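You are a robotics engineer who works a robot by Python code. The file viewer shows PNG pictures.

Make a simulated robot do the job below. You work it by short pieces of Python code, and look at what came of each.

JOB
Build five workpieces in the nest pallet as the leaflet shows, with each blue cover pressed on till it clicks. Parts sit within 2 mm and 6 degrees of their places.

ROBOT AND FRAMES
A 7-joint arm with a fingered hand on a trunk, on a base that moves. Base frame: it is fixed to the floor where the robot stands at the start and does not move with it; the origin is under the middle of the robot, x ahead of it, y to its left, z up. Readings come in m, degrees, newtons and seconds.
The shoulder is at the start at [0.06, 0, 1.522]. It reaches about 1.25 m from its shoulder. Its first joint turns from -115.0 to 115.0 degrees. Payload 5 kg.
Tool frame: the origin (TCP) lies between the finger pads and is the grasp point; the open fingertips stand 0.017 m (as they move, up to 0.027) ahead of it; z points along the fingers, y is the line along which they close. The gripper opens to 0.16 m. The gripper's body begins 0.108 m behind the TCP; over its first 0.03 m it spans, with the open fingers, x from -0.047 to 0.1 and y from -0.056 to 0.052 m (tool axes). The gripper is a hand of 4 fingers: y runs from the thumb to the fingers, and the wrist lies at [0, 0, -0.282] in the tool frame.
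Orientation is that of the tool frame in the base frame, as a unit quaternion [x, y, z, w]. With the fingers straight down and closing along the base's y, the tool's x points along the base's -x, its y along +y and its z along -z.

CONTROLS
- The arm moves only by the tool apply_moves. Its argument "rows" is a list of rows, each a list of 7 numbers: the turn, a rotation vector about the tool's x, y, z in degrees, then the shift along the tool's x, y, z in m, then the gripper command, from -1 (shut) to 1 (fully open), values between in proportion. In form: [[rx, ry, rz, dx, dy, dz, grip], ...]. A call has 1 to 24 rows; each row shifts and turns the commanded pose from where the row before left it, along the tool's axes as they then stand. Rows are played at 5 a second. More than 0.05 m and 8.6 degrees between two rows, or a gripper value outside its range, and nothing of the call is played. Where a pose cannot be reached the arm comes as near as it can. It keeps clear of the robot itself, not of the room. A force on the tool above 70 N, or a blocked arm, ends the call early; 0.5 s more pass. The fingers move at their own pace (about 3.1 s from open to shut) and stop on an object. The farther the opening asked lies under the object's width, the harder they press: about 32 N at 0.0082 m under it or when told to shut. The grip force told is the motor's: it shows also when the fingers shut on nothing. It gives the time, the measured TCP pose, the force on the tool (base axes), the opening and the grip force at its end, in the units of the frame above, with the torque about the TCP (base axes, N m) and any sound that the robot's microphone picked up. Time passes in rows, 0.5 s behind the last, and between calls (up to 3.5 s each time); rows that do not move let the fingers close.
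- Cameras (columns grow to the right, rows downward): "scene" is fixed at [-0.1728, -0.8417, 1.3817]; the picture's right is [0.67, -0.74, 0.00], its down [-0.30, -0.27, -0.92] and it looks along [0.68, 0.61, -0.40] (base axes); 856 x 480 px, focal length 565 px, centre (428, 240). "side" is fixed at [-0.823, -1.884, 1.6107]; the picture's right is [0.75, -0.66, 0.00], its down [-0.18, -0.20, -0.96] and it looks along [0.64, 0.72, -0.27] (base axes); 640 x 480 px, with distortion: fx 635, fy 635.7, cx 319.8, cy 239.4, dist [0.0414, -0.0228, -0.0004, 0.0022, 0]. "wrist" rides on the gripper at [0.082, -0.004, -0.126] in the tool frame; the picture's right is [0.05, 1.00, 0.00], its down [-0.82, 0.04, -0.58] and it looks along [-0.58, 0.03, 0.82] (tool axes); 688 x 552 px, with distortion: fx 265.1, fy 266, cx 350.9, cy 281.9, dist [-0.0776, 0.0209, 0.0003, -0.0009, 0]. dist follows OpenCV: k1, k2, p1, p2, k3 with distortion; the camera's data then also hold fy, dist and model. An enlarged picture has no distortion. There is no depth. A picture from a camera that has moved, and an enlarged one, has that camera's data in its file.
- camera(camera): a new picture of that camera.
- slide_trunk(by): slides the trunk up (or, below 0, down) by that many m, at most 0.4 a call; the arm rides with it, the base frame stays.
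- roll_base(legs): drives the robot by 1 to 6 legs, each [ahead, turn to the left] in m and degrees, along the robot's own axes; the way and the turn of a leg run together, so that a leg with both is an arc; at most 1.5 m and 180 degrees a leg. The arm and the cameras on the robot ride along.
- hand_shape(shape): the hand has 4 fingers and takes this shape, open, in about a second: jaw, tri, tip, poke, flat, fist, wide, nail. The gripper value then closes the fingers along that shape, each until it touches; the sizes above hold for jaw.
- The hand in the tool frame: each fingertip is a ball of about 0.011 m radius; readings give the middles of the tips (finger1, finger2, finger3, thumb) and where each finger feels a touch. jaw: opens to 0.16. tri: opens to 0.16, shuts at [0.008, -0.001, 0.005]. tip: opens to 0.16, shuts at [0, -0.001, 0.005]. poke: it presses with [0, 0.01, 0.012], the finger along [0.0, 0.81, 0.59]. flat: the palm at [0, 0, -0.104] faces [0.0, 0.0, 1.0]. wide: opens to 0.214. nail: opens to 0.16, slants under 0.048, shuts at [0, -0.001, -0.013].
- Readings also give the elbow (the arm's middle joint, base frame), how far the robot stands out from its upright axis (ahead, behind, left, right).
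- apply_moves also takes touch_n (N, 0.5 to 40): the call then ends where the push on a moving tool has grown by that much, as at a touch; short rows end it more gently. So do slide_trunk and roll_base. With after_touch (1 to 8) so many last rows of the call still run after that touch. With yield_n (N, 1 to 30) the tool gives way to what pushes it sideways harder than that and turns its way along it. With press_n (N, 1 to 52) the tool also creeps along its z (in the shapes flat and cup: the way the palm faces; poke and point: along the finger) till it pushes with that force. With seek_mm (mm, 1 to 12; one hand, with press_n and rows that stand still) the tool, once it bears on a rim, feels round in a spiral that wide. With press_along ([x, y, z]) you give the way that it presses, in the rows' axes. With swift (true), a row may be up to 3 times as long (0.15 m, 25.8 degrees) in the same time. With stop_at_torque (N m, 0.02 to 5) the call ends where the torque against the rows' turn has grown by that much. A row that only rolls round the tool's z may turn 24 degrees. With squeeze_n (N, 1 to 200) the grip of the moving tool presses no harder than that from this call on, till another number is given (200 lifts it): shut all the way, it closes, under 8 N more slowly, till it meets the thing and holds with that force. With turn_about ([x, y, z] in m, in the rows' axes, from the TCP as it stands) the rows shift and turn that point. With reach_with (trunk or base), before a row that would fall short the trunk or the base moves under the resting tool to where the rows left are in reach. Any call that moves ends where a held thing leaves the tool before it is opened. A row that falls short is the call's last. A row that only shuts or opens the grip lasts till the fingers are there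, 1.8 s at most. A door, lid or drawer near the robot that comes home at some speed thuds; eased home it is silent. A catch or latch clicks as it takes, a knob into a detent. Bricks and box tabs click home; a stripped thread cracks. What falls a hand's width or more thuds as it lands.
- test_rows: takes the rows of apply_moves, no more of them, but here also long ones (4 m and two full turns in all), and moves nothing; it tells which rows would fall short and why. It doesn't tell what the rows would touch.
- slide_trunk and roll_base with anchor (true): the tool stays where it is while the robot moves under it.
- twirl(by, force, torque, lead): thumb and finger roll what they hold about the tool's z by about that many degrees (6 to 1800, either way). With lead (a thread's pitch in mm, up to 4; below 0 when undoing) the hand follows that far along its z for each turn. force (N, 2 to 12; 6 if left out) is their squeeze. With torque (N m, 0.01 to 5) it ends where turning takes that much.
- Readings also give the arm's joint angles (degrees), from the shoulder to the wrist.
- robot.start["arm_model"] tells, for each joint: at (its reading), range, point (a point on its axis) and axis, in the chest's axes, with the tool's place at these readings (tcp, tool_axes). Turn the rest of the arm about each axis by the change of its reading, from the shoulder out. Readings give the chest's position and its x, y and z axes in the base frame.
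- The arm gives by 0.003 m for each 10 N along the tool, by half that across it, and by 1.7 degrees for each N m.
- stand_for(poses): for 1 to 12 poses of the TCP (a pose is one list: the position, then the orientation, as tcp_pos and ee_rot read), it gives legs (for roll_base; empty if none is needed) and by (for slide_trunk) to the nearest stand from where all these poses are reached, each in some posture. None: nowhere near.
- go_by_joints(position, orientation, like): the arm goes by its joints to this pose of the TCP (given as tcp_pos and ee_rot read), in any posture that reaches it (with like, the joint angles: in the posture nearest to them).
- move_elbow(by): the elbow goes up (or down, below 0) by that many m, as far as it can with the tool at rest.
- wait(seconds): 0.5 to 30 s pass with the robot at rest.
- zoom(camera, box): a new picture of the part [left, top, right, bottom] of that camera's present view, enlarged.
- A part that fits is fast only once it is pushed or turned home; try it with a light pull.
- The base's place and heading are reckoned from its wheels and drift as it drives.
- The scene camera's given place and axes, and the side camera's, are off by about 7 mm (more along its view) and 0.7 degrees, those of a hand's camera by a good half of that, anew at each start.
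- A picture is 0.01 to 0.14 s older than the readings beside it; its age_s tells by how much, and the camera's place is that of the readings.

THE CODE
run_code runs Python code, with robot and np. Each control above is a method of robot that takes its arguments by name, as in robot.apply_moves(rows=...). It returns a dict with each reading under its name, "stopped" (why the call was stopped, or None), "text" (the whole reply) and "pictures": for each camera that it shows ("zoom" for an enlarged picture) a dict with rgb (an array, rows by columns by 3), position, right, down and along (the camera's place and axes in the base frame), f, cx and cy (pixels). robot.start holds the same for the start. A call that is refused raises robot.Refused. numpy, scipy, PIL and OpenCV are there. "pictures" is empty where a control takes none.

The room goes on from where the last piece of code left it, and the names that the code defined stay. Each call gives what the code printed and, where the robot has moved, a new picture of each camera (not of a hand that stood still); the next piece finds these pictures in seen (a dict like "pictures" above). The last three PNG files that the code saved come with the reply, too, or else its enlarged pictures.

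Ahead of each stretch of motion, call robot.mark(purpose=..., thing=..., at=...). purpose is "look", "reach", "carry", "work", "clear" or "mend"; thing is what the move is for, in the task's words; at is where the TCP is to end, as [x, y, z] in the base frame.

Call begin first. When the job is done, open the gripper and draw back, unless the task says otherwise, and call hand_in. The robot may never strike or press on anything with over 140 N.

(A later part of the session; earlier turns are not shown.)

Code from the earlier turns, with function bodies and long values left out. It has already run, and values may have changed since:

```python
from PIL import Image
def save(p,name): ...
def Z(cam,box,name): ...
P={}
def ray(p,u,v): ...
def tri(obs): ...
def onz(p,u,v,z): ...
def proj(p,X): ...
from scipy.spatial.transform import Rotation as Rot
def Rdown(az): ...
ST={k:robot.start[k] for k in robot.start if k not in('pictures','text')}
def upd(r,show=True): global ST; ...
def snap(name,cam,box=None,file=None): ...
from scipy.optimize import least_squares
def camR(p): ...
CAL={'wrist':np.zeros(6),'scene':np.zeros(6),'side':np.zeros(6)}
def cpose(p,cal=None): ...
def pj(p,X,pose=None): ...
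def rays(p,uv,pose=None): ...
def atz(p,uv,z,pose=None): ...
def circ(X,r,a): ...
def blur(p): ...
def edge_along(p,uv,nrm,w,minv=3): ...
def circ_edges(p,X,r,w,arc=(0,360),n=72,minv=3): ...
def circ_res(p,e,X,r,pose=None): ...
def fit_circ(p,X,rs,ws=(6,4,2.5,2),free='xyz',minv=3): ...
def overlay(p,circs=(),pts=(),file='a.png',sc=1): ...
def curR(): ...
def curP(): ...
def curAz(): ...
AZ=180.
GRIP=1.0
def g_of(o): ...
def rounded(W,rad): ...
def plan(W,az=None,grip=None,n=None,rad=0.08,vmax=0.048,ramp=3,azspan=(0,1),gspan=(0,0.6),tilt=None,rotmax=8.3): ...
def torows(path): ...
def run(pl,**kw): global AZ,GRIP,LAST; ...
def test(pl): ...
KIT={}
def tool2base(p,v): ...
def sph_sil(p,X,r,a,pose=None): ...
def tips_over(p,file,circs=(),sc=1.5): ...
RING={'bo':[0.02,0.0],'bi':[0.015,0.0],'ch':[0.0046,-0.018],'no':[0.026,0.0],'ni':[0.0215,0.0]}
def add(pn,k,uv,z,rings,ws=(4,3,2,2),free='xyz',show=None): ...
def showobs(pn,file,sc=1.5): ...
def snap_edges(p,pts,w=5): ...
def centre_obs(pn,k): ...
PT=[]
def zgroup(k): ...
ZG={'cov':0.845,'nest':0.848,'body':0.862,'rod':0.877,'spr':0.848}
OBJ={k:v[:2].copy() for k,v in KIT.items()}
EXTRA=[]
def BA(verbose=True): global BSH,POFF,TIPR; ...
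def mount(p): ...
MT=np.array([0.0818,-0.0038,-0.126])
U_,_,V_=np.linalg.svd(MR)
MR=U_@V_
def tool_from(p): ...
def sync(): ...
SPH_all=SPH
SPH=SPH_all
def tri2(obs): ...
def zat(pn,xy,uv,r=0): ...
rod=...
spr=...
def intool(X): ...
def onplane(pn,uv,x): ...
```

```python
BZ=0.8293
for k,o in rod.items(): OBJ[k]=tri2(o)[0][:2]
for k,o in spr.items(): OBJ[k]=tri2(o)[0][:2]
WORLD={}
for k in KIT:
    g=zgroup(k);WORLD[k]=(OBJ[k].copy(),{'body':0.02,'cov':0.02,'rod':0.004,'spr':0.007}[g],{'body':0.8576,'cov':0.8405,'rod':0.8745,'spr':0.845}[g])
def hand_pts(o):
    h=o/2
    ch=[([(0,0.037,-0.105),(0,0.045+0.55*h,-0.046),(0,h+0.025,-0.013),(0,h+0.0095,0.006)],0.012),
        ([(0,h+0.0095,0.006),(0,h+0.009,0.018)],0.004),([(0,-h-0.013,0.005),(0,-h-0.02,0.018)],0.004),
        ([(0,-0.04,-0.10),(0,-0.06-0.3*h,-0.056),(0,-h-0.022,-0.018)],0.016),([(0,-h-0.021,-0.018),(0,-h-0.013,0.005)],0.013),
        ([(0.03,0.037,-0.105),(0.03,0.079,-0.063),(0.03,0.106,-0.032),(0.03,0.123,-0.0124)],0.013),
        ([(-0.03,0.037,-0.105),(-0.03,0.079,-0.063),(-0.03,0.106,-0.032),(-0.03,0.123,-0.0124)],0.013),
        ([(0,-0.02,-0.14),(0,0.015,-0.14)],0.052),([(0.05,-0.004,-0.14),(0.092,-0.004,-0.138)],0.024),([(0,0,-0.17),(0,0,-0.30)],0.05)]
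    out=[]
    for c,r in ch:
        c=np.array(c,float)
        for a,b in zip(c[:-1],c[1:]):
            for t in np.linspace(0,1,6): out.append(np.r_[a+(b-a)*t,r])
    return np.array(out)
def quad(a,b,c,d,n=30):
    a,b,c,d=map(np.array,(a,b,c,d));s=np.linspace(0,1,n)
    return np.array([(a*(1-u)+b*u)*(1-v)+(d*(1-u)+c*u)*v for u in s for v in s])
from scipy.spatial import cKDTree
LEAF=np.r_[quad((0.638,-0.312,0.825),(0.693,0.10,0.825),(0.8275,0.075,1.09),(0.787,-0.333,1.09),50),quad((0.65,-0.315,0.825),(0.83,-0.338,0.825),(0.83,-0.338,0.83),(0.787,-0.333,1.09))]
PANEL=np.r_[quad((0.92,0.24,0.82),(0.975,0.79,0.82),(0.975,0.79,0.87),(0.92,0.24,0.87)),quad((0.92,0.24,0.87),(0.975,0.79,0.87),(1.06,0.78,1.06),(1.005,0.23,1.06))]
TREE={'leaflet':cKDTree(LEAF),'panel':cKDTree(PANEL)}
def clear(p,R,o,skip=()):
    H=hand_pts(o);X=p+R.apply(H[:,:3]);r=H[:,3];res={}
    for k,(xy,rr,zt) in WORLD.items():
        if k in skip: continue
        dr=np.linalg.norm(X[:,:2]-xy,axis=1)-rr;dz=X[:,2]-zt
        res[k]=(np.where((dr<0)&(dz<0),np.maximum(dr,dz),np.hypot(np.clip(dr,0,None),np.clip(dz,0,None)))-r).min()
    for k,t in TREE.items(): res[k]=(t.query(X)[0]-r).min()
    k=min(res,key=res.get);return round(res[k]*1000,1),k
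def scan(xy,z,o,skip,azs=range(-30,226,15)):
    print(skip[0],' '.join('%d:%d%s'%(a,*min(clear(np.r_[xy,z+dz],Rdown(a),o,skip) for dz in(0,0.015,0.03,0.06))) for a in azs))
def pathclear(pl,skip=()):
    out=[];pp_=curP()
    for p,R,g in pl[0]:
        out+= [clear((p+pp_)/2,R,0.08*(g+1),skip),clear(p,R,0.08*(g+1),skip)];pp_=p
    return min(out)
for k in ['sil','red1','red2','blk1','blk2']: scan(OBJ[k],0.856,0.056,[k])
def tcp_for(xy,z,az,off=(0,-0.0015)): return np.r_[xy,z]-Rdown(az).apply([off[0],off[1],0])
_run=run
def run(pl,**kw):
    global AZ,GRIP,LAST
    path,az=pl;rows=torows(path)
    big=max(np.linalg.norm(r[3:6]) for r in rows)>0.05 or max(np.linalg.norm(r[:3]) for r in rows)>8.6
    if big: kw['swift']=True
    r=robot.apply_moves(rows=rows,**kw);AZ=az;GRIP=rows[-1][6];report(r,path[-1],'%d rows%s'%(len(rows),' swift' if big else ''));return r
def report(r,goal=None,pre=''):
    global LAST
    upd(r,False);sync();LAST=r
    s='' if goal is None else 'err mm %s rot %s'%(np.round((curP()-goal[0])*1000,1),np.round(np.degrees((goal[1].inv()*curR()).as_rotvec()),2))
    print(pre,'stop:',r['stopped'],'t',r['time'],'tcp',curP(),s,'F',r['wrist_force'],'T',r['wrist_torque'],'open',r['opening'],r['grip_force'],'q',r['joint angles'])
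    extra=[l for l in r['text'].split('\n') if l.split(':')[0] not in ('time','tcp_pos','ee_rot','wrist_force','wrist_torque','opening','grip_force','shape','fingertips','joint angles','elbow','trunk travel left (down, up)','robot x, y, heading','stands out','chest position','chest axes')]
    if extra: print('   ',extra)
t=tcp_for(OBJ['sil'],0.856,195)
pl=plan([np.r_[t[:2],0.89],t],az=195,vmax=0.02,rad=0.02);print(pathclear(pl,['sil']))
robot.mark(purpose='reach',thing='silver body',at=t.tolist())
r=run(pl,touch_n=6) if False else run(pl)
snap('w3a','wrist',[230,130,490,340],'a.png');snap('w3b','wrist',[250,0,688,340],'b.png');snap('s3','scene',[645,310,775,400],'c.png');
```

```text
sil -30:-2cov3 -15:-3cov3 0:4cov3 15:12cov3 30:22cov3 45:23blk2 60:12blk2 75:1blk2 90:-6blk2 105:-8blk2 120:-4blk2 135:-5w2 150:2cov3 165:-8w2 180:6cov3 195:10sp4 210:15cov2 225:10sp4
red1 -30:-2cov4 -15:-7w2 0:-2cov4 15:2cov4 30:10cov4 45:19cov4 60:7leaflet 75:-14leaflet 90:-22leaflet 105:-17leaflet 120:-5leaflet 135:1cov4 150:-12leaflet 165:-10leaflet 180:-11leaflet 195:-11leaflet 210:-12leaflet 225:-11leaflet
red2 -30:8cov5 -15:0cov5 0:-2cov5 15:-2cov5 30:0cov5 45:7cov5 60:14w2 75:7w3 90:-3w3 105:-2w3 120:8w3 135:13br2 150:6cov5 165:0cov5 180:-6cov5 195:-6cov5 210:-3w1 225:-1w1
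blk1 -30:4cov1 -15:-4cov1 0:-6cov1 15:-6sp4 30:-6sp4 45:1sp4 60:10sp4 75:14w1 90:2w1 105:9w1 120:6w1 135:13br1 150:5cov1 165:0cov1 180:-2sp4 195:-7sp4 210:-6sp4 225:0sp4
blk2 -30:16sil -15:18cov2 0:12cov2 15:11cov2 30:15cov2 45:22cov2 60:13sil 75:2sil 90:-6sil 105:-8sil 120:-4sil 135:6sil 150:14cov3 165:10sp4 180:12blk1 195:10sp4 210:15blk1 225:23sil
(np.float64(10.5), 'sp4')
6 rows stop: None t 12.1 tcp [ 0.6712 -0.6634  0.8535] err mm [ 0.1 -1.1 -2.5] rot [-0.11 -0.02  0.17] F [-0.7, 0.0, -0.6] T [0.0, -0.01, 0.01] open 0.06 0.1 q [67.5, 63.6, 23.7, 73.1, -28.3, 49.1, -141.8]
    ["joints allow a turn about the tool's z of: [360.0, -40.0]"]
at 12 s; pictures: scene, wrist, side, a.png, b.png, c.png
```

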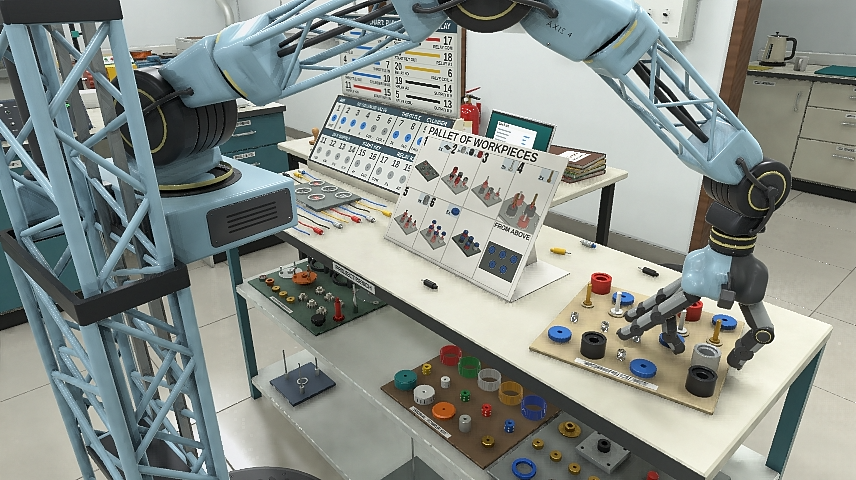

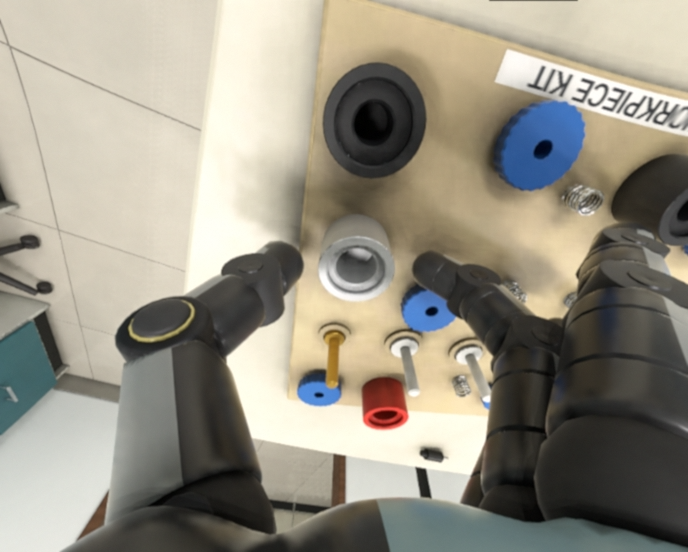

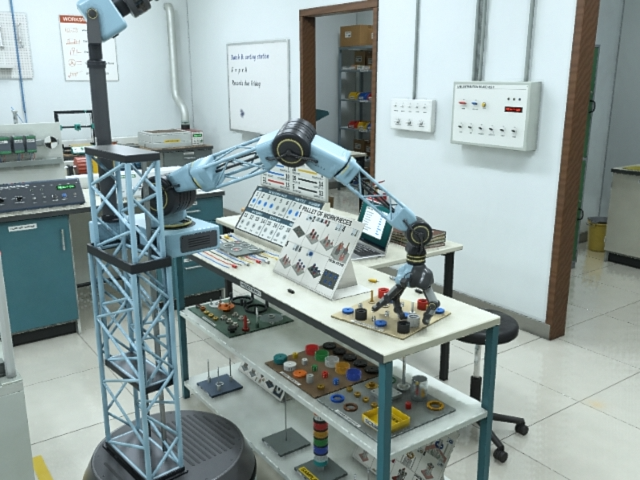

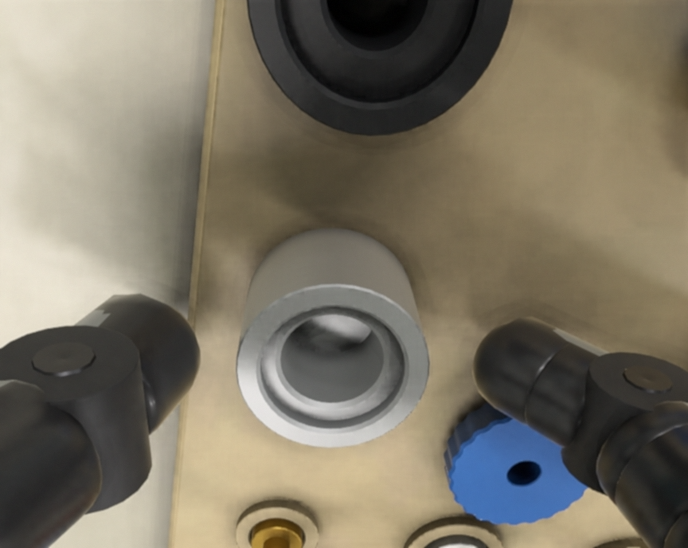

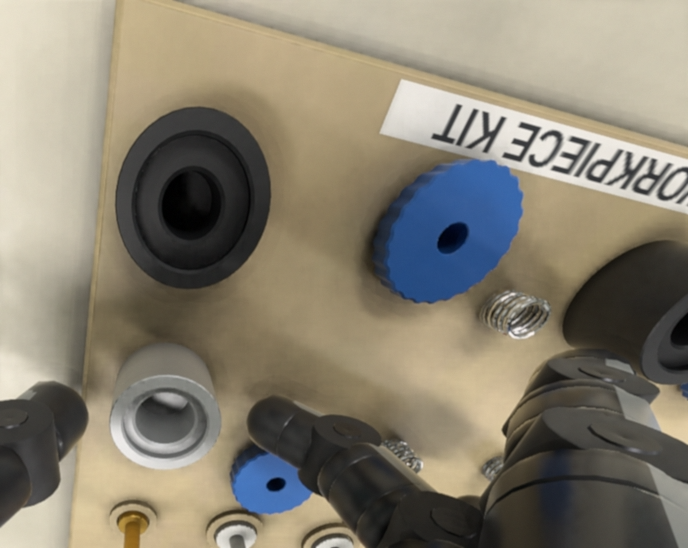

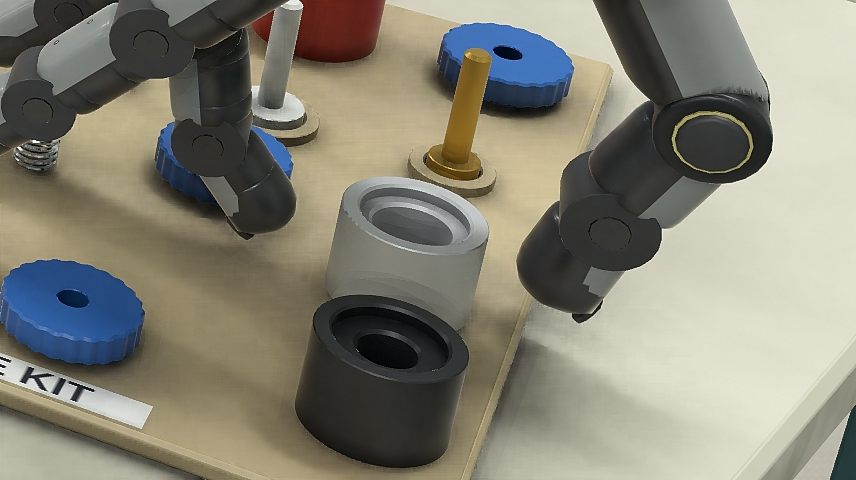

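```python
print(ST['raw'],ST['chest position'],ST['chest axes'],ST['fingertips'])
def obs(pn,k,rings=None,ws=(5,3,2,2),sg=None,X0=None,use=True):
    p=P[pn];g=zgroup(k);rings=rings or {'body':['bo','bi'],'cov':['ch'],'nest':['no','ni']}[g]
    X0=np.r_[OBJ[k],ZG[g]] if X0 is None else X0
    X,rs,E,m=fit_circ(p,X0,[RING[x][0] for x in rings],ws=ws,free='xyr')
    print(pn,k,'d mm',np.round((X-X0)[:2]*1000,2),np.round(rs*1000,2),[len(e) for e in E],round(m,2))
    if use:
        PT[:]=[o for o in PT if o[:2]!=(pn,k)];PT.append((pn,k,pj(p,X),sg or (0.4 if g=='cov' else 0.8)))
    return X
RING['ch'][0]=0.0043
obs('w3a','sil');obs('w3a','cov3');obs('w3b','cov2');obs('w3b','blk2');obs('w3b','sil')
BA()
```

```text
([0.6723, -0.6628, 0.8541], [-0.129, 0.992, 0.003, -0.001]) [0.1319, -0.001, 1.2244] [[1.0, 0.0008, 0.0], [-0.0008, 1.0, 0.0002], [0.0, -0.0002, 1.0]] [[0.0301, 0.1212, -0.0126], [0.0003, 0.0395, 0.0061], [-0.0296, 0.1219, -0.0131], [-0.0002, -0.0423, 0.005]]
w3a sil d mm [-1.42 -0.81] [20.01 14.58] [26, 46] 0.77
w3a cov3 d mm [-2.7  -2.55] [4.23] [72] 0.24
w3b cov2 d mm [-1.32 -2.72] [4.2] [72] 0.14
w3b blk2 d mm [-1.29 -1.5 ] [19.63 14.66] [72, 56] 0.12
w3b sil d mm [-2.56 -1.74] [19.76 14.82] [65, 69] 0.23
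  res w3a sil [-1.9 -4.1]
  tip w2t 3 [-0.1 -0.4 -0.5 -0.4 -0.1  0.3  0.3]
  tip w2f 1 [ 0.3 -0.1 -0.2 -0.3 -0.4 -0.3 -0.6 -0.3]
  tip s2t 1 [-0.2  0.3  0.6  1.   0.5]
  tip s2t 3 [ 0.6  0.1 -0.3 -0.2 -0.   0.5]
wrist [-4.7  0.   8.4] [0.15 0.07 0.31] sd [0.6 0.5 1.3] [0.09 0.08 0.13]
scene [-6.5 -4.2 -2.6] [-0.24 -0.14  0.55] sd [1.9 1.1 1.8] [0.06 0.11 0.06]
side [-4.9 -2.3  1.7] [0.85 0.44 0.24] sd [4.7 2.2 3.5] [0.06 0.13 0.06]
base [-0.0005  0.0001  0.001 ] tipr [0.0105 0.0116] {'body': np.float64(0.858), 'cov': np.float64(0.8408), 'nest': np.float64(0.842)} cost 29.562217346194245 218
[ 0.2891 -0.502   1.1117] [-0.    0.    0.11] [ 0.   -0.05  0.01]
[ 0.4214 -0.5017  1.1123] [-0.04 -0.05 -0.06] [-0.01  0.03  0.05]
[ 0.6712 -0.6634  0.8535] [0.9  1.07 1.24] [ 0.03 -0.   -0.03]
[ 0.6796 -0.6656  0.9152] [-0.32 -0.07 -0.43] [-0.02  0.03 -0.02]
{'blk1': [0.5851, -0.513], 'blk2': [0.605, -0.6782], 'cov1': [0.5883, -0.449], 'cov2': [0.589, -0.5968], 'cov3': [0.6963, -0.6014], 'cov4': [0.7772, -0.4786], 'cov5': [0.8152, -0.6507], 'n_blkF': [0.8183, 0.4616], 'n_blkN': [0.7561, 0.5078], 'n_redF': [0.8276, 0.5363], 'n_redN': [0.7464, 0.4329], 'n_sil': [0.8086, 0.3869], 'red1': [0.7917, -0.4239], 'red2': [0.8071, -0.5919], 'sil': [0.6707, -0.6638]}
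at 12 s; pictures: none, as the robot has not moved
```

```python
import inspect
def grip(o=None,g=None,n=1,**kw):
    global GRIP
    GRIP=g_of(o) if g is None else g
    r=robot.apply_moves(rows=[[0,0,0,0,0,0,GRIP]]*n,**kw);report(r,None,'grip');print('   tips',r['fingertips']);return r
robot.mark(purpose='reach',thing='silver body',at=curP().tolist())
r=grip(g=-1,squeeze_n=12)
snap('w4a','wrist',[230,130,490,340],'a.png');snap('w4b','wrist',[250,0,688,340]);snap('s4','scene',[645,310,775,400],'c.png');
print(ST['raw'])
obs('w4a','cov3',use=False);obs('w4b','cov2',use=False);obs('w4b','blk2',use=False);obs('w4b','sil',use=False)
print(P['w4a']['position'],P['w3a']['position'])
for k in ['cov2','blk2','sil']:
    print(k,pj(P['w4b'],obs('w4b',k,use=False))-pj(P['w3b'],obs('w3b',k,use=False)))
```

```text
grip stop: None t 14.0 tcp [ 0.6711 -0.6635  0.8535]  F [-0.6, 0.1, 0.5] T [-0.03, -0.01, 0.0] open 0.0349 11.8 q [67.5, 63.6, 23.7, 73.1, -28.3, 49.1, -141.8]
    ['mean force: [0.13, 0.1, -0.03]', 'touch: [-, [0.0, 0.0201, 0.0067], -, [-0.0007, -0.0195, 0.004]]', "joints allow a turn about the tool's z of: [360.0, -40.0]"]
   tips [[0.0306, 0.1119, -0.0037], [-0.0001, 0.0284, 0.0063], [-0.0292, 0.1121, -0.0037], [-0.0007, -0.03, 0.0037]]
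([0.6722, -0.6629, 0.854], [-0.129, 0.992, 0.003, 0.0])
w4a cov3 d mm [-1.67  0.11] [4.06] [22] 0.68
w4b cov2 d mm [-0.79 -2.08] [4.24] [72] 0.17
w4b blk2 d mm [-0.79 -1.27] [19.73 14.76] [72, 55] 0.13
w4b sil d mm [-2.24  0.04] [19.83 14.89] [72, 66] 0.26
[ 0.593  -0.6883  0.9794] [ 0.5931 -0.6882  0.9795]
w4b cov2 d mm [-0.79 -2.08] [4.24] [72] 0.17
w3b cov2 d mm [-0.92 -2.1 ] [4.22] [72] 0.14
cov2 [0.1894 0.8376]
w4b blk2 d mm [-0.79 -1.27] [19.73 14.76] [72, 55] 0.13
w3b blk2 d mm [-0.92 -1.22] [19.73 14.73] [72, 56] 0.12
blk2 [0.0136 0.906 ]
w4b sil d mm [-2.24  0.04] [19.83 14.89] [72, 66] 0.26
w3b sil d mm [-1.98 -1.6 ] [19.84 14.88] [64, 67] 0.22
sil [4.8899 0.913 ]
at 14 s; pictures: scene, wrist, side, a.png, c.png
```

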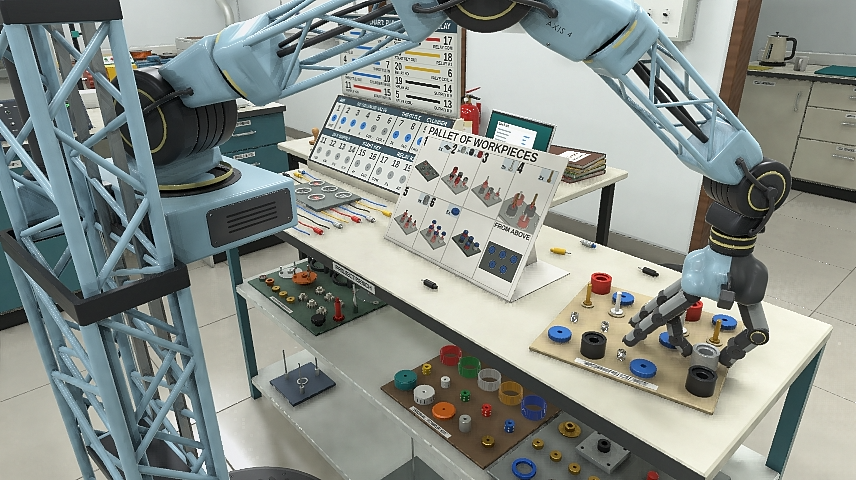

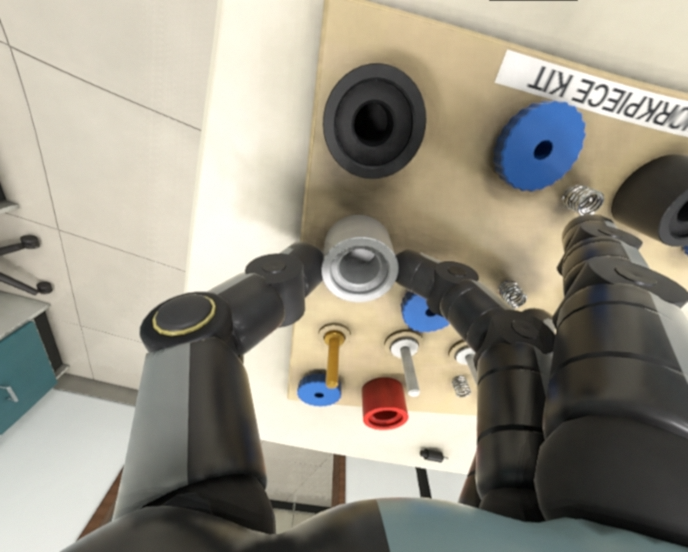

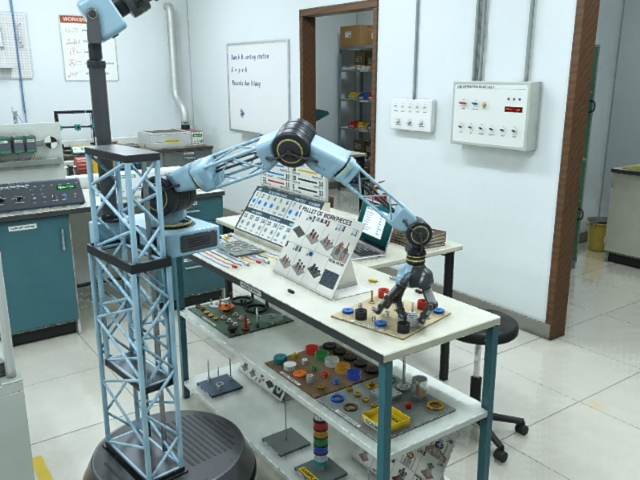

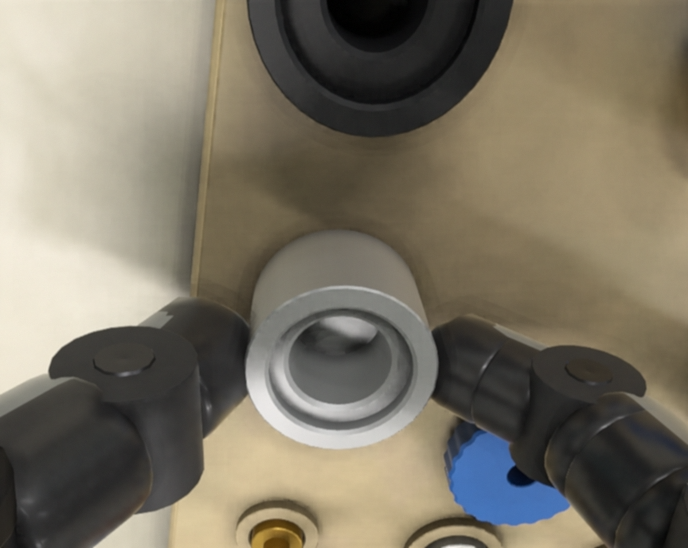

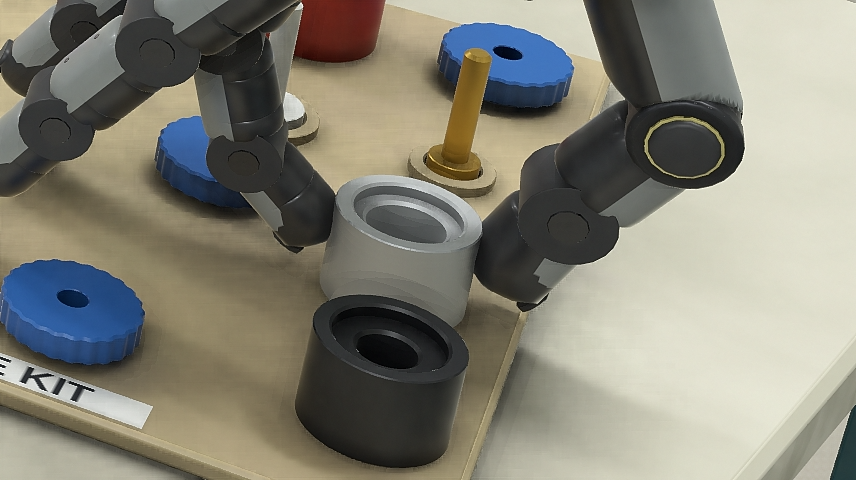

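```python
IDLE=[(0.0,0.095,0.004),(0.035,0.112,-0.0037),(0.06,0.1215,-0.0126),(0.16,0.123,-0.0124)]
def hand_pts(o):
    h=o/2;I=np.array(IDLE);iy=np.interp(o,I[:,0],I[:,1]);iz=np.interp(o,I[:,0],I[:,2]);dy=iy-0.123;dz=iz+0.0124
    idle=lambda x:([(x,0.037,-0.105),(x,0.079+0.45*dy,-0.063+0.45*dz),(x,0.106+0.78*dy,-0.032+0.78*dz),(x,iy,iz)],0.012)
    ch=[([(0,0.037,-0.105),(0,0.045+0.55*h,-0.046),(0,h+0.025,-0.013),(0,h+0.0105,0.006)],0.0115),
        ([(0,h+0.0105,0.006),(0,h+0.009,0.018)],0.003),([(0,-h-0.0125,0.005),(0,-h-0.02,0.018)],0.003),
        ([(0,-0.04,-0.10),(0,-0.06-0.3*h,-0.056),(0,-h-0.022,-0.018)],0.016),([(0,-h-0.021,-0.018),(0,-h-0.0125,0.004)],0.0125),
        idle(0.03),idle(-0.03),
        ([(0,-0.02,-0.14),(0,0.015,-0.14)],0.052),([(0.05,-0.004,-0.14),(0.092,-0.004,-0.138)],0.024),([(0,0,-0.17),(0,0,-0.30)],0.05)]
    out=[]
    for c,r in ch:
        c=np.array(c,float)
        for a,b in zip(c[:-1],c[1:]):
            for t in np.linspace(0,1,6): out.append(np.r_[a+(b-a)*t,r])
    return np.array(out)
def pathclear(pl,skip=(),o=None):
    out=[];pp_=curP()
    for p,R,g in pl[0]:
        oo=max(0.08*(g+1),o or 0)
        out+= [clear((p+pp_)/2,R,oo,skip),clear(p,R,oo,skip)];pp_=p
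    return min(out), min(x for x in out if x[1] in TREE) if any(x[1] in TREE for x in out) else None
del WORLD['sil']
def carry_path(dst,zc=0.955):
    a=curP()
    return [np.r_[a[:2],zc],[0.60,-0.31,zc+0.01],[0.64,0.13,zc+0.01],np.r_[dst[:2],max(zc,dst[2]+0.04)],dst]
dst=np.r_[OBJ['n_sil'],0.905]
pl=plan(carry_path(dst),az=255,n=24,ramp=6,rad=[0.06,0.15,0.15,0.06],azspan=(0.2,0.9))
print(pathclear(pl,o=0.035));print(np.array([p for p,R,g in pl[0]]));print(max(np.linalg.norm(r[3:6]) for r in torows(pl[0])))
test(pl)
```

```text
((np.float64(3.2), 'sp3'), (np.float64(53.4), 'leaflet'))
[[ 0.6711 -0.6635  0.8591]
 [ 0.6711 -0.6635  0.8759]
 [ 0.6711 -0.6631  0.904 ]
 [ 0.6683 -0.6492  0.9399]
 [ 0.6591 -0.6038  0.9567]
 [ 0.6469 -0.5432  0.9584]
 [ 0.6336 -0.4771  0.9603]
 [ 0.6214 -0.4108  0.962 ]
 [ 0.6133 -0.3439  0.9634]
 [ 0.6096 -0.2766  0.9644]
 [ 0.6103 -0.2092  0.9649]
 [ 0.6153 -0.1419  0.965 ]
 [ 0.6214 -0.0748  0.965 ]
 [ 0.6277 -0.0076  0.965 ]
 [ 0.6387  0.0589  0.9646]
 [ 0.6571  0.1237  0.9638]
 [ 0.6829  0.1859  0.9624]
 [ 0.7156  0.2448  0.9605]
 [ 0.7494  0.2966  0.9585]
 [ 0.7771  0.3388  0.9568]
 [ 0.798   0.3707  0.9482]
 [ 0.8077  0.3854  0.9273]
 [ 0.8086  0.3869  0.9106]
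 [ 0.8086  0.3869  0.905 ]]
0.06743801422427052
every row is in reach
fingertips at the last pose, as now bent (base frame): [[0.689, 0.387, 0.906], [0.777, 0.395, 0.896], [0.703, 0.445, 0.906], [0.833, 0.38, 0.898]]
at 14 s; pictures: scene, wrist, side
```

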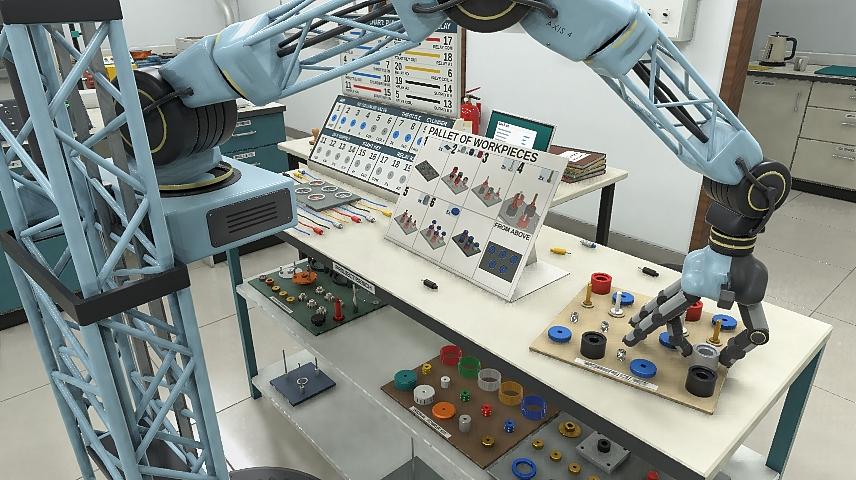

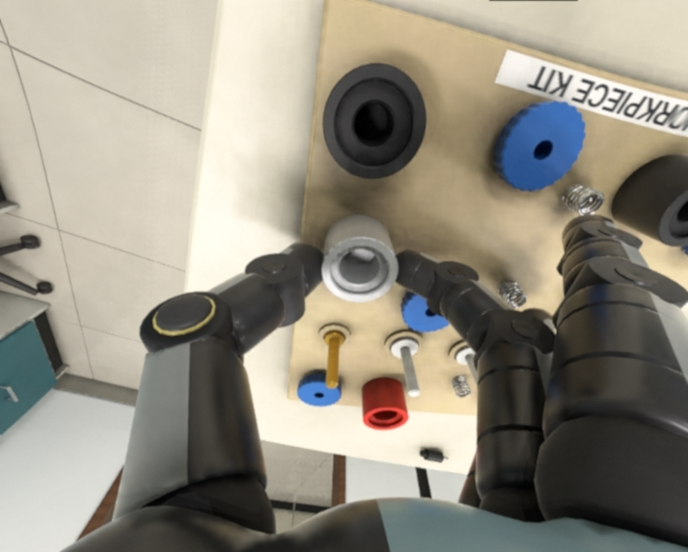

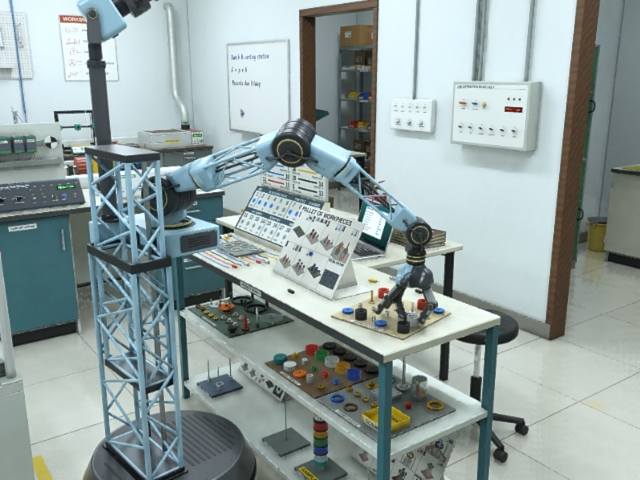

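```python
robot.mark(purpose='carry',thing='silver body',at=dst.tolist())
r=run(pl);print(ST['raw'],ST['fingertips'])
snap('w5a','wrist',[240,120,500,330],'a.png');snap('w5b','wrist',[260,180,560,420],'b.png');snap('s5','scene',[280,150,400,230],'c.png');
```

```text
24 rows swift stop: None t 19.3 tcp [0.8034 0.3876 0.9021] err mm [-5.3  0.8 -2.9] rot [-0.09  0.33 -0.24] F [0.0, 0.3, 0.0] T [0.0, 0.01, 0.02] open 0.0349 12.0 q [-7.8, 55.6, 36.9, 92.5, -42.8, 47.2, -102.2]
    ['touch: [-, [-0.0001, 0.0197, 0.0059], -, [0.0, -0.0202, 0.0041]]', "joints allow a turn about the tool's z of: [350.0, -80.0]"]
([0.8045, 0.3875, 0.902], [-0.611, 0.791, -0.001, -0.003]) [[0.0295, 0.0955, 0.0039], [-0.0001, 0.0284, 0.0063], [-0.0304, 0.0954, 0.0043], [-0.0003, -0.0291, 0.0046]]
at 19 s; pictures: scene, wrist, side, a.png, b.png, c.png
```

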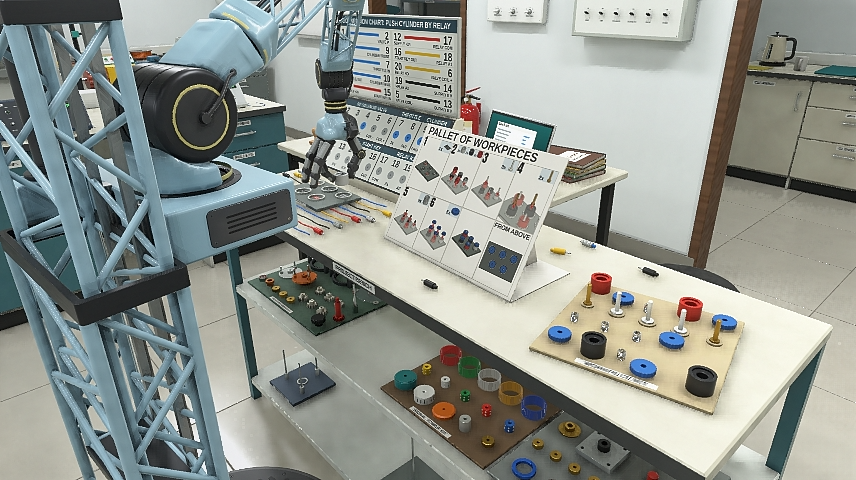

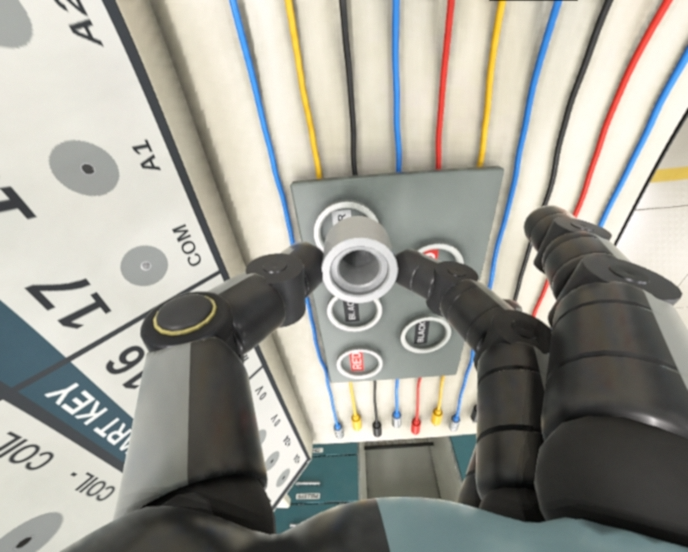

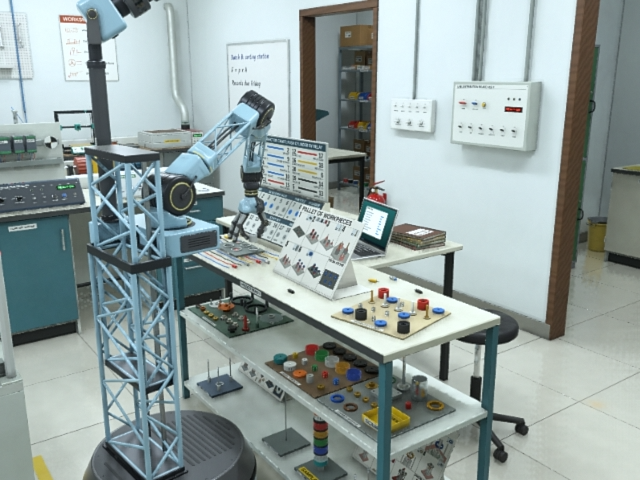

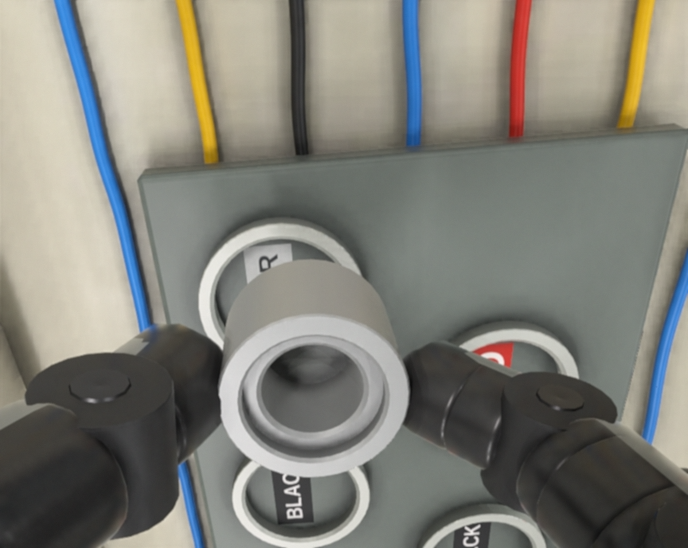

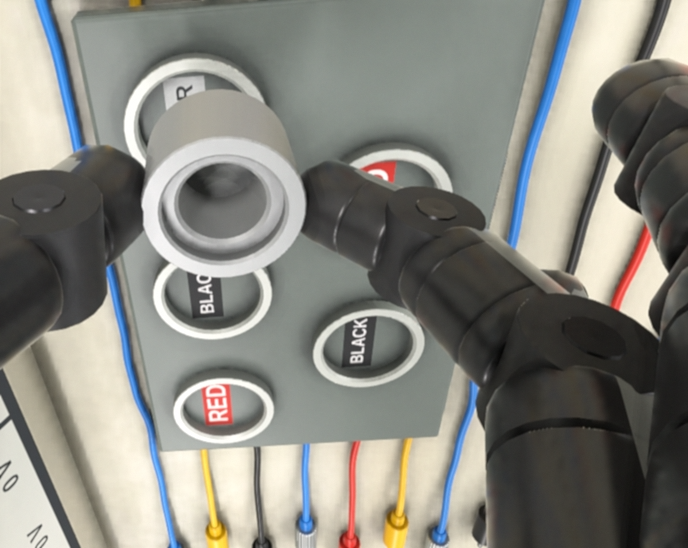

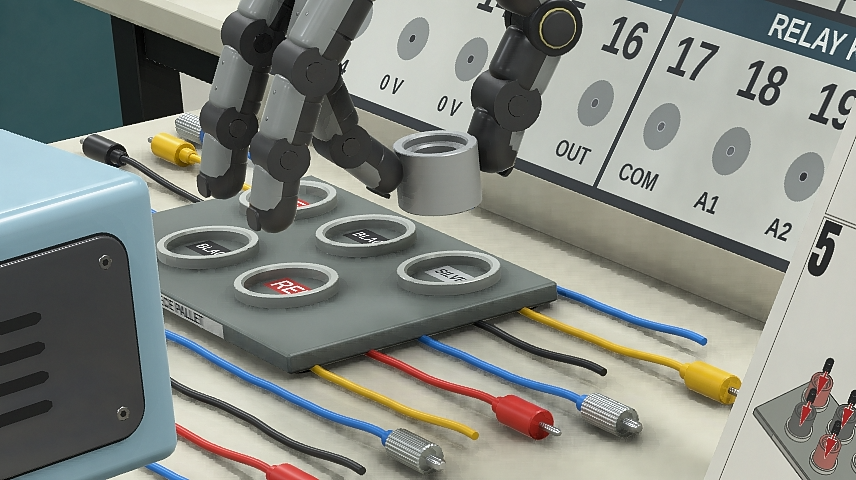

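```python
IDLE=[(0.0,0.0955,0.004),(0.06,0.1215,-0.0126),(0.16,0.123,-0.0124)]
RING['no'][0]=0.0247;RING['ni'][0]=0.0205
def fit2(p,X,rings,arcs=None,ws=(5,3,2,2),free='xyr',minv=3):
    # rings: list of (r,dz); arcs: list of (a0,a1) in degrees of base azimuth
    X=np.array(X,float);rs=[r for r,_ in rings];dz=[d for _,d in rings];arcs=arcs or [(0,360)]
    for w in ws:
        E=[np.concatenate([circ_edges(p,X+[0,0,d],r,w,arc=a,n=max(8,int((a[1]-a[0])/4)),minv=minv) for a in arcs]) for r,d in zip(rs,dz)]
        def un(v): return (v[:3] if free=='xyz' else np.r_[v[:2],X[2]]),(v[2:] if free=='xyr' else rs)
        def f(v):
            Y,rr=un(v);return np.concatenate([circ_res(p,e,Y+[0,0,d],r) for e,r,d in zip(E,rr,dz) if len(e)])
        s=least_squares(f,{'xyz':X,'xy':X[:2],'xyr':np.r_[X[:2],rs]}[free],loss='cauchy',f_scale=max(0.5,w/5),x_scale=1e-3)
        X,rs=un(s.x);X=np.array(X)
    E=[e[np.abs(circ_res(p,e,X+[0,0,d],r))<1.2] if len(e) else e for e,r,d in zip(E,rs,dz)]
    return X,np.array(rs),E,float(np.median(np.abs(s.fun)))
snap('w5c','wrist',[310,285,470,400])
cs=[];ps=[]
for k,uv in {'n_redF':(224,409),'n_blkN':(369,346),'n_blkF':(212,293),'n_sil':(196,123),'n_redN':(393,192)}.items():
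    print(k,atz(P['w5b'],uv,0.842),OBJ[k])
for k,uv,arcs in [('n_redF',(224,409),None),('n_blkN',(369,346),None),('n_blkF',(212,293),[(0,180)])]:
    X,rs,E,m=fit2(P['w5b'],atz(P['w5b'],uv,0.842),[(0.0247,0),(0.0205,0)],arcs,ws=(4,3,2,2));print(k,X,rs,[len(e) for e in E],m)
    X,rs,E,m=fit2(P['w5c'],X,[(r,0) for r in rs],arcs,ws=(4,3,2,2));print(k,X,rs,[len(e) for e in E],m);ps+=E
overlay(P['w5c'],(),np.concatenate(ps),'a.png',1.5);
snap('w5d','wrist',[295,185,410,280],'b.png');
```

```text
n_redF [0.8296 0.5391 0.842 ] [0.8276 0.5363]
n_blkN [0.7585 0.5103 0.842 ] [0.7561 0.5078]
n_blkF [0.8204 0.4651 0.842 ] [0.8183 0.4616]
n_sil [0.8106 0.3901 0.842 ] [0.8086 0.3869]
n_redN [0.7461 0.4316 0.842 ] [0.7464 0.4329]
n_redF [0.8301 0.5407 0.842 ] [0.0244 0.0198] [64, 86] 0.5489697328977831
n_redF [0.8301 0.5403 0.842 ] [0.0237 0.0199] [32, 90] 0.2713082677532279
n_blkN [0.759  0.5119 0.842 ] [0.0246 0.0198] [56, 90] 0.384072756743315
n_blkN [0.7591 0.5118 0.842 ] [0.0253 0.0198] [35, 90] 0.22751797151863706
n_blkF [0.8206 0.4669 0.842 ] [0.0248 0.0194] [45, 44] 0.2651756094599169
n_blkF [0.8207 0.467  0.842 ] [0.0246 0.0193] [45, 36] 0.3044422757118681
at 19 s; pictures: a.png, b.png
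```

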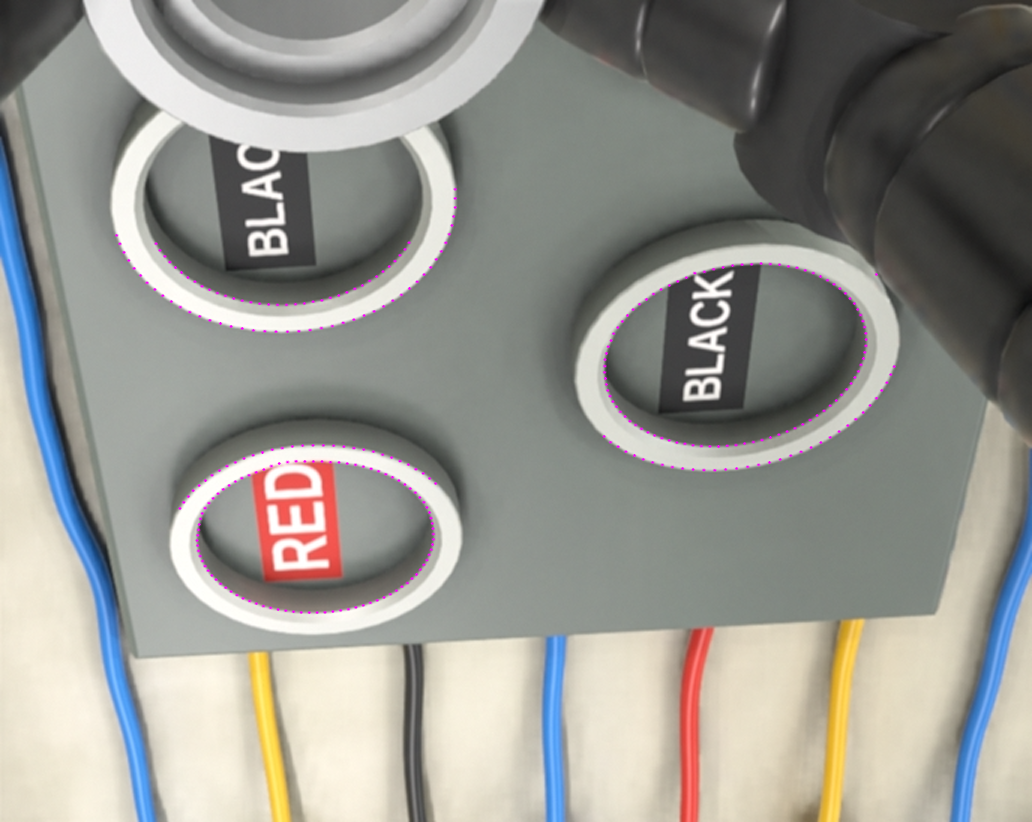

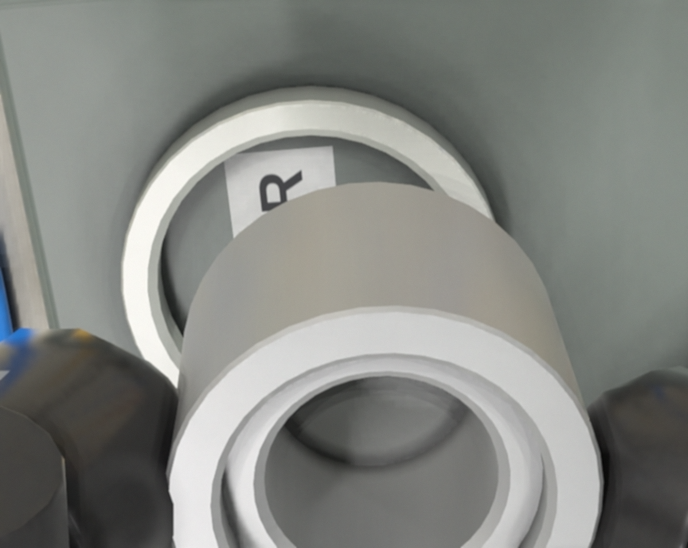

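```python
def toolview(p):
    # same picture, but with coordinates in a frame fixed to the tool, z up (x=tool x, y=-tool y, z=-tool z)
    q=dict(p);F=np.diag([1.,-1,-1]);M=F@MR
    q['position']=F@MT;q['right'],q['down'],q['along']=M.T;blur(p);q['g']=p['g'];return q
F3=np.array([1.,-1,-1])
for pn in ['w4a','w5a','w5b']:
    q=toolview(P[pn])
    for fr in ['xyr','xyz']:
        X,rs,E,m=fit2(q,[0,0,0.003],[(0.0198,0),(0.0149,0)],free=fr,ws=(6,4,2,2));print(pn,np.round(X*F3*1000,2),np.round(rs*1000,2),[len(e) for e in E],round(m,2))
a=overlay(toolview(P['w5a']),(),np.concatenate(fit2(toolview(P['w5a']),X,[(0.0198,0),(0.0149,0)])[2]),None,1)
NR=[(0.0247,0),(0.0199,-0.0012)]
ps={}
for pn,k,X0,arcs in [('w5c','n_redF',(0.8301,0.540),None),('w5c','n_blkN',(0.759,0.511),None),('w5c','n_blkF',(0.8207,0.466),[(-30,180)]),('w5d','n_sil',(0.811,0.391),[(-150,10)]),('w5a','n_redN',(0.749,0.436),[(-150,-60)])]:
    X,rs,E,m=fit2(P[pn],np.r_[X0,0.842],NR,arcs,ws=(6,4,2,2),free='xy');print(pn,k,X,rs,[len(e) for e in E],round(m,2));ps.setdefault(pn,[]).extend(E)
    if k!='n_redN':
        PT[:]=[o for o in PT if o[:2]!=(pn,k)];PT.append((pn,k,pj(P[pn],X),1.0))
b=overlay(P['w5d'],(),np.concatenate(ps['w5d']),None,1)
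Image.fromarray(np.hstack([a,b])).save('a.png')
import re
src=None
PSIG=(0.0008,0.0012)
def BA(verbose=True):
    global POFF,BSH,TIPR
    ks=sorted(set(o[1] for o in PT));gs=sorted(set(map(zgroup,ks)))
    pk=lambda p:tuple(np.round(p['tcp'],4))
    poses=sorted(set(pk(P[o[0]]) for o in PT if P[o[0]]['cam']=='wrist')|set(pk(P[o[0]]) for o in SPH))
    def un(v):
        cal={'wrist':v[0:6],'scene':v[6:12],'side':v[12:18]};bs=v[18:21];tr=v[21:23];i=23
        zg=dict(zip(gs,v[i:i+len(gs)]));i+=len(gs)
        ob=dict(zip(ks,v[i:i+2*len(ks)].reshape(-1,2)));i+=2*len(ks)
        po=dict(zip(poses,v[i:].reshape(-1,6)));return cal,bs,tr,zg,ob,po
    def f(v,rep=False):
        cal,bs,tr,zg,ob,po=un(v);res=[];cache={}
        def pose(pn):
            if pn not in cache:
                p=P[pn];o,R=cpose(p,cal)
                if p['cam']=='wrist':
                    d=po[pk(p)];Q=Rot.from_rotvec(d[3:]).as_matrix();o=p['tcp']+Q@(o-p['tcp'])+d[:3];R=Q@R
                    if p['base'][0]<0.05:
                        Q=Rot.from_rotvec([0,0,bs[2]]).as_matrix();o=Q@o+np.r_[bs[:2],0];R=Q@R
                cache[pn]=(o,R)
            return cache[pn]
        for pn,k,uv,sg in PT:
            e=(pj(P[pn],np.r_[ob[k],zg[zgroup(k)]],pose(pn))-uv);res.append(e/sg)
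            if rep and np.abs(e/sg).max()>2.5: print('  res',pn,k,np.round(e,1))
        for pn,i,e in SPH:
            p=P[pn];X=tool2base(p,p['tips'][i])+po[pk(p)][:3];o,d=rays(p,e,pose(pn))
            q=np.linalg.norm(np.cross(d,X-o),axis=1)-tr[int(i==3)];res.append(q/0.001)
        for fn in EXTRA: res.append(np.atleast_1d(fn(cal,zg,ob)))
        res+=[cal['wrist']/np.repeat([0.005,0.007],3),cal['scene']/np.repeat([0.008,0.012],3),cal['side']/np.repeat([0.008,0.012],3),bs/[0.003,0.003,0.003],(tr-[0.0105,0.012])/0.001]
        res+=[d/np.repeat(PSIG,3) for d in po.values()]
        return np.concatenate(res)
    v0=np.r_[CAL['wrist'],CAL['scene'],CAL['side'],0,0,0,0.0105,0.012,[ZG[g] for g in gs],np.ravel([OBJ[k] for k in ks]),np.zeros(6*len(poses))]
    s=least_squares(f,v0,x_scale=1e-3,loss='soft_l1',f_scale=2,max_nfev=20)
    cal,BSH,TIPR,zg,ob,POFF=un(s.x);CAL.update(cal);ZG.update(zg);OBJ.update(ob)
    sd=np.sqrt(np.diag(np.linalg.inv(s.jac.T@s.jac)))
    if verbose:
        f(s.x,True)
        for i,c in enumerate(CAL): print(c,np.round(CAL[c][:3]*1000,1),np.round(np.degrees(CAL[c][3:]),2),'sd',np.round(sd[6*i:6*i+3]*1000,1),np.round(np.degrees(sd[6*i+3:6*i+6]),2))
        print('base',BSH,'tipr',TIPR,{k:float(round(v,4)) for k,v in zg.items()},'cost',s.cost,len(s.fun))
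        for k,d in POFF.items(): print(np.array(k),np.round(d[:3]*1000,2),np.round(np.degrees(d[3:]),2))
        print({k:np.round(v,4).tolist() for k,v in ob.items()})
PT[:]=[o for o in PT if o[:2]!=('w3a','sil')]
BA()
```

```text
w4a [ 1.62  0.51 -3.  ] [20.03 14.99] [84, 87] 0.4
w4a [ 2.31  0.46 -4.06] [19.8 14.9] [82, 87] 0.42
w5a [ 1.06  0.4  -3.  ] [19.99 14.91] [72, 82] 0.37
w5a [ 1.53  0.42 -3.68] [19.8 14.9] [69, 82] 0.39
w5b [ 1.03  0.43 -3.  ] [19.96 14.92] [73, 85] 0.35
w5b [ 1.43  0.43 -3.6 ] [19.8 14.9] [71, 84] 0.33
w5c n_redF [0.8303 0.5416 0.842 ] [0.0247 0.0199] [90, 90] 0.43
w5c n_blkN [0.7589 0.5129 0.842 ] [0.0247 0.0199] [89, 90] 0.37
w5c n_blkF [0.8207 0.4672 0.842 ] [0.0247 0.0199] [52, 52] 0.59
w5d n_sil [0.8107 0.3912 0.842 ] [0.0247 0.0199] [28, 7] 0.81
w5a n_redN [0.7501 0.4342 0.842 ] [0.0247 0.0199] [18, 13] 0.4
wrist [-4.7 -0.3  8. ] [0.17 0.12 0.33] sd [0.6 0.5 1.1] [0.08 0.09 0.09]
scene [-6.6 -3.6 -3.5] [-0.21 -0.16  0.6 ] sd [1.9 1.2 1.6] [0.05 0.08 0.05]
side [-4.9 -1.1  1.2] [0.87 0.43 0.28] sd [3.5 2.1 4.1] [0.05 0.08 0.05]
base [-0.0005 -0.      0.0005] tipr [0.0104 0.0117] {'body': 0.8577, 'cov': 0.8406, 'nest': 0.8415} cost 17.690091794500237 229
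[ 0.2891 -0.502   1.1117] [-0.06 -0.    0.47] [ 0.   -0.04  0.01]
[ 0.4214 -0.5017  1.1123] [-0.11 -0.4   0.05] [-0.01  0.03  0.03]
[ 0.6712 -0.6634  0.8535] [0.93 1.06 0.9 ] [ 0.01 -0.01 -0.01]
[ 0.6796 -0.6656  0.9152] [-0.36 -0.22 -0.81] [-0.01  0.01 -0.04]
[0.8034 0.3876 0.9021] [-0.33 -1.3  -0.5 ] [-0.01  0.01  0.01]
{'blk1': [0.5846, -0.513], 'blk2': [0.6044, -0.6783], 'cov1': [0.5879, -0.4489], 'cov2': [0.5884, -0.5968], 'cov3': [0.6957, -0.6015], 'cov4': [0.7768, -0.4786], 'cov5': [0.8145, -0.6508], 'n_blkF': [0.8201, 0.4652], 'n_blkN': [0.758, 0.5113], 'n_redF': [0.8295, 0.5398], 'n_redN': [0.7479, 0.4359], 'n_sil': [0.8101, 0.3894], 'red1': [0.7914, -0.4238], 'red2': [0.8065, -0.592], 'sil': [0.67, -0.6641]}
at 19 s; pictures: a.png
```

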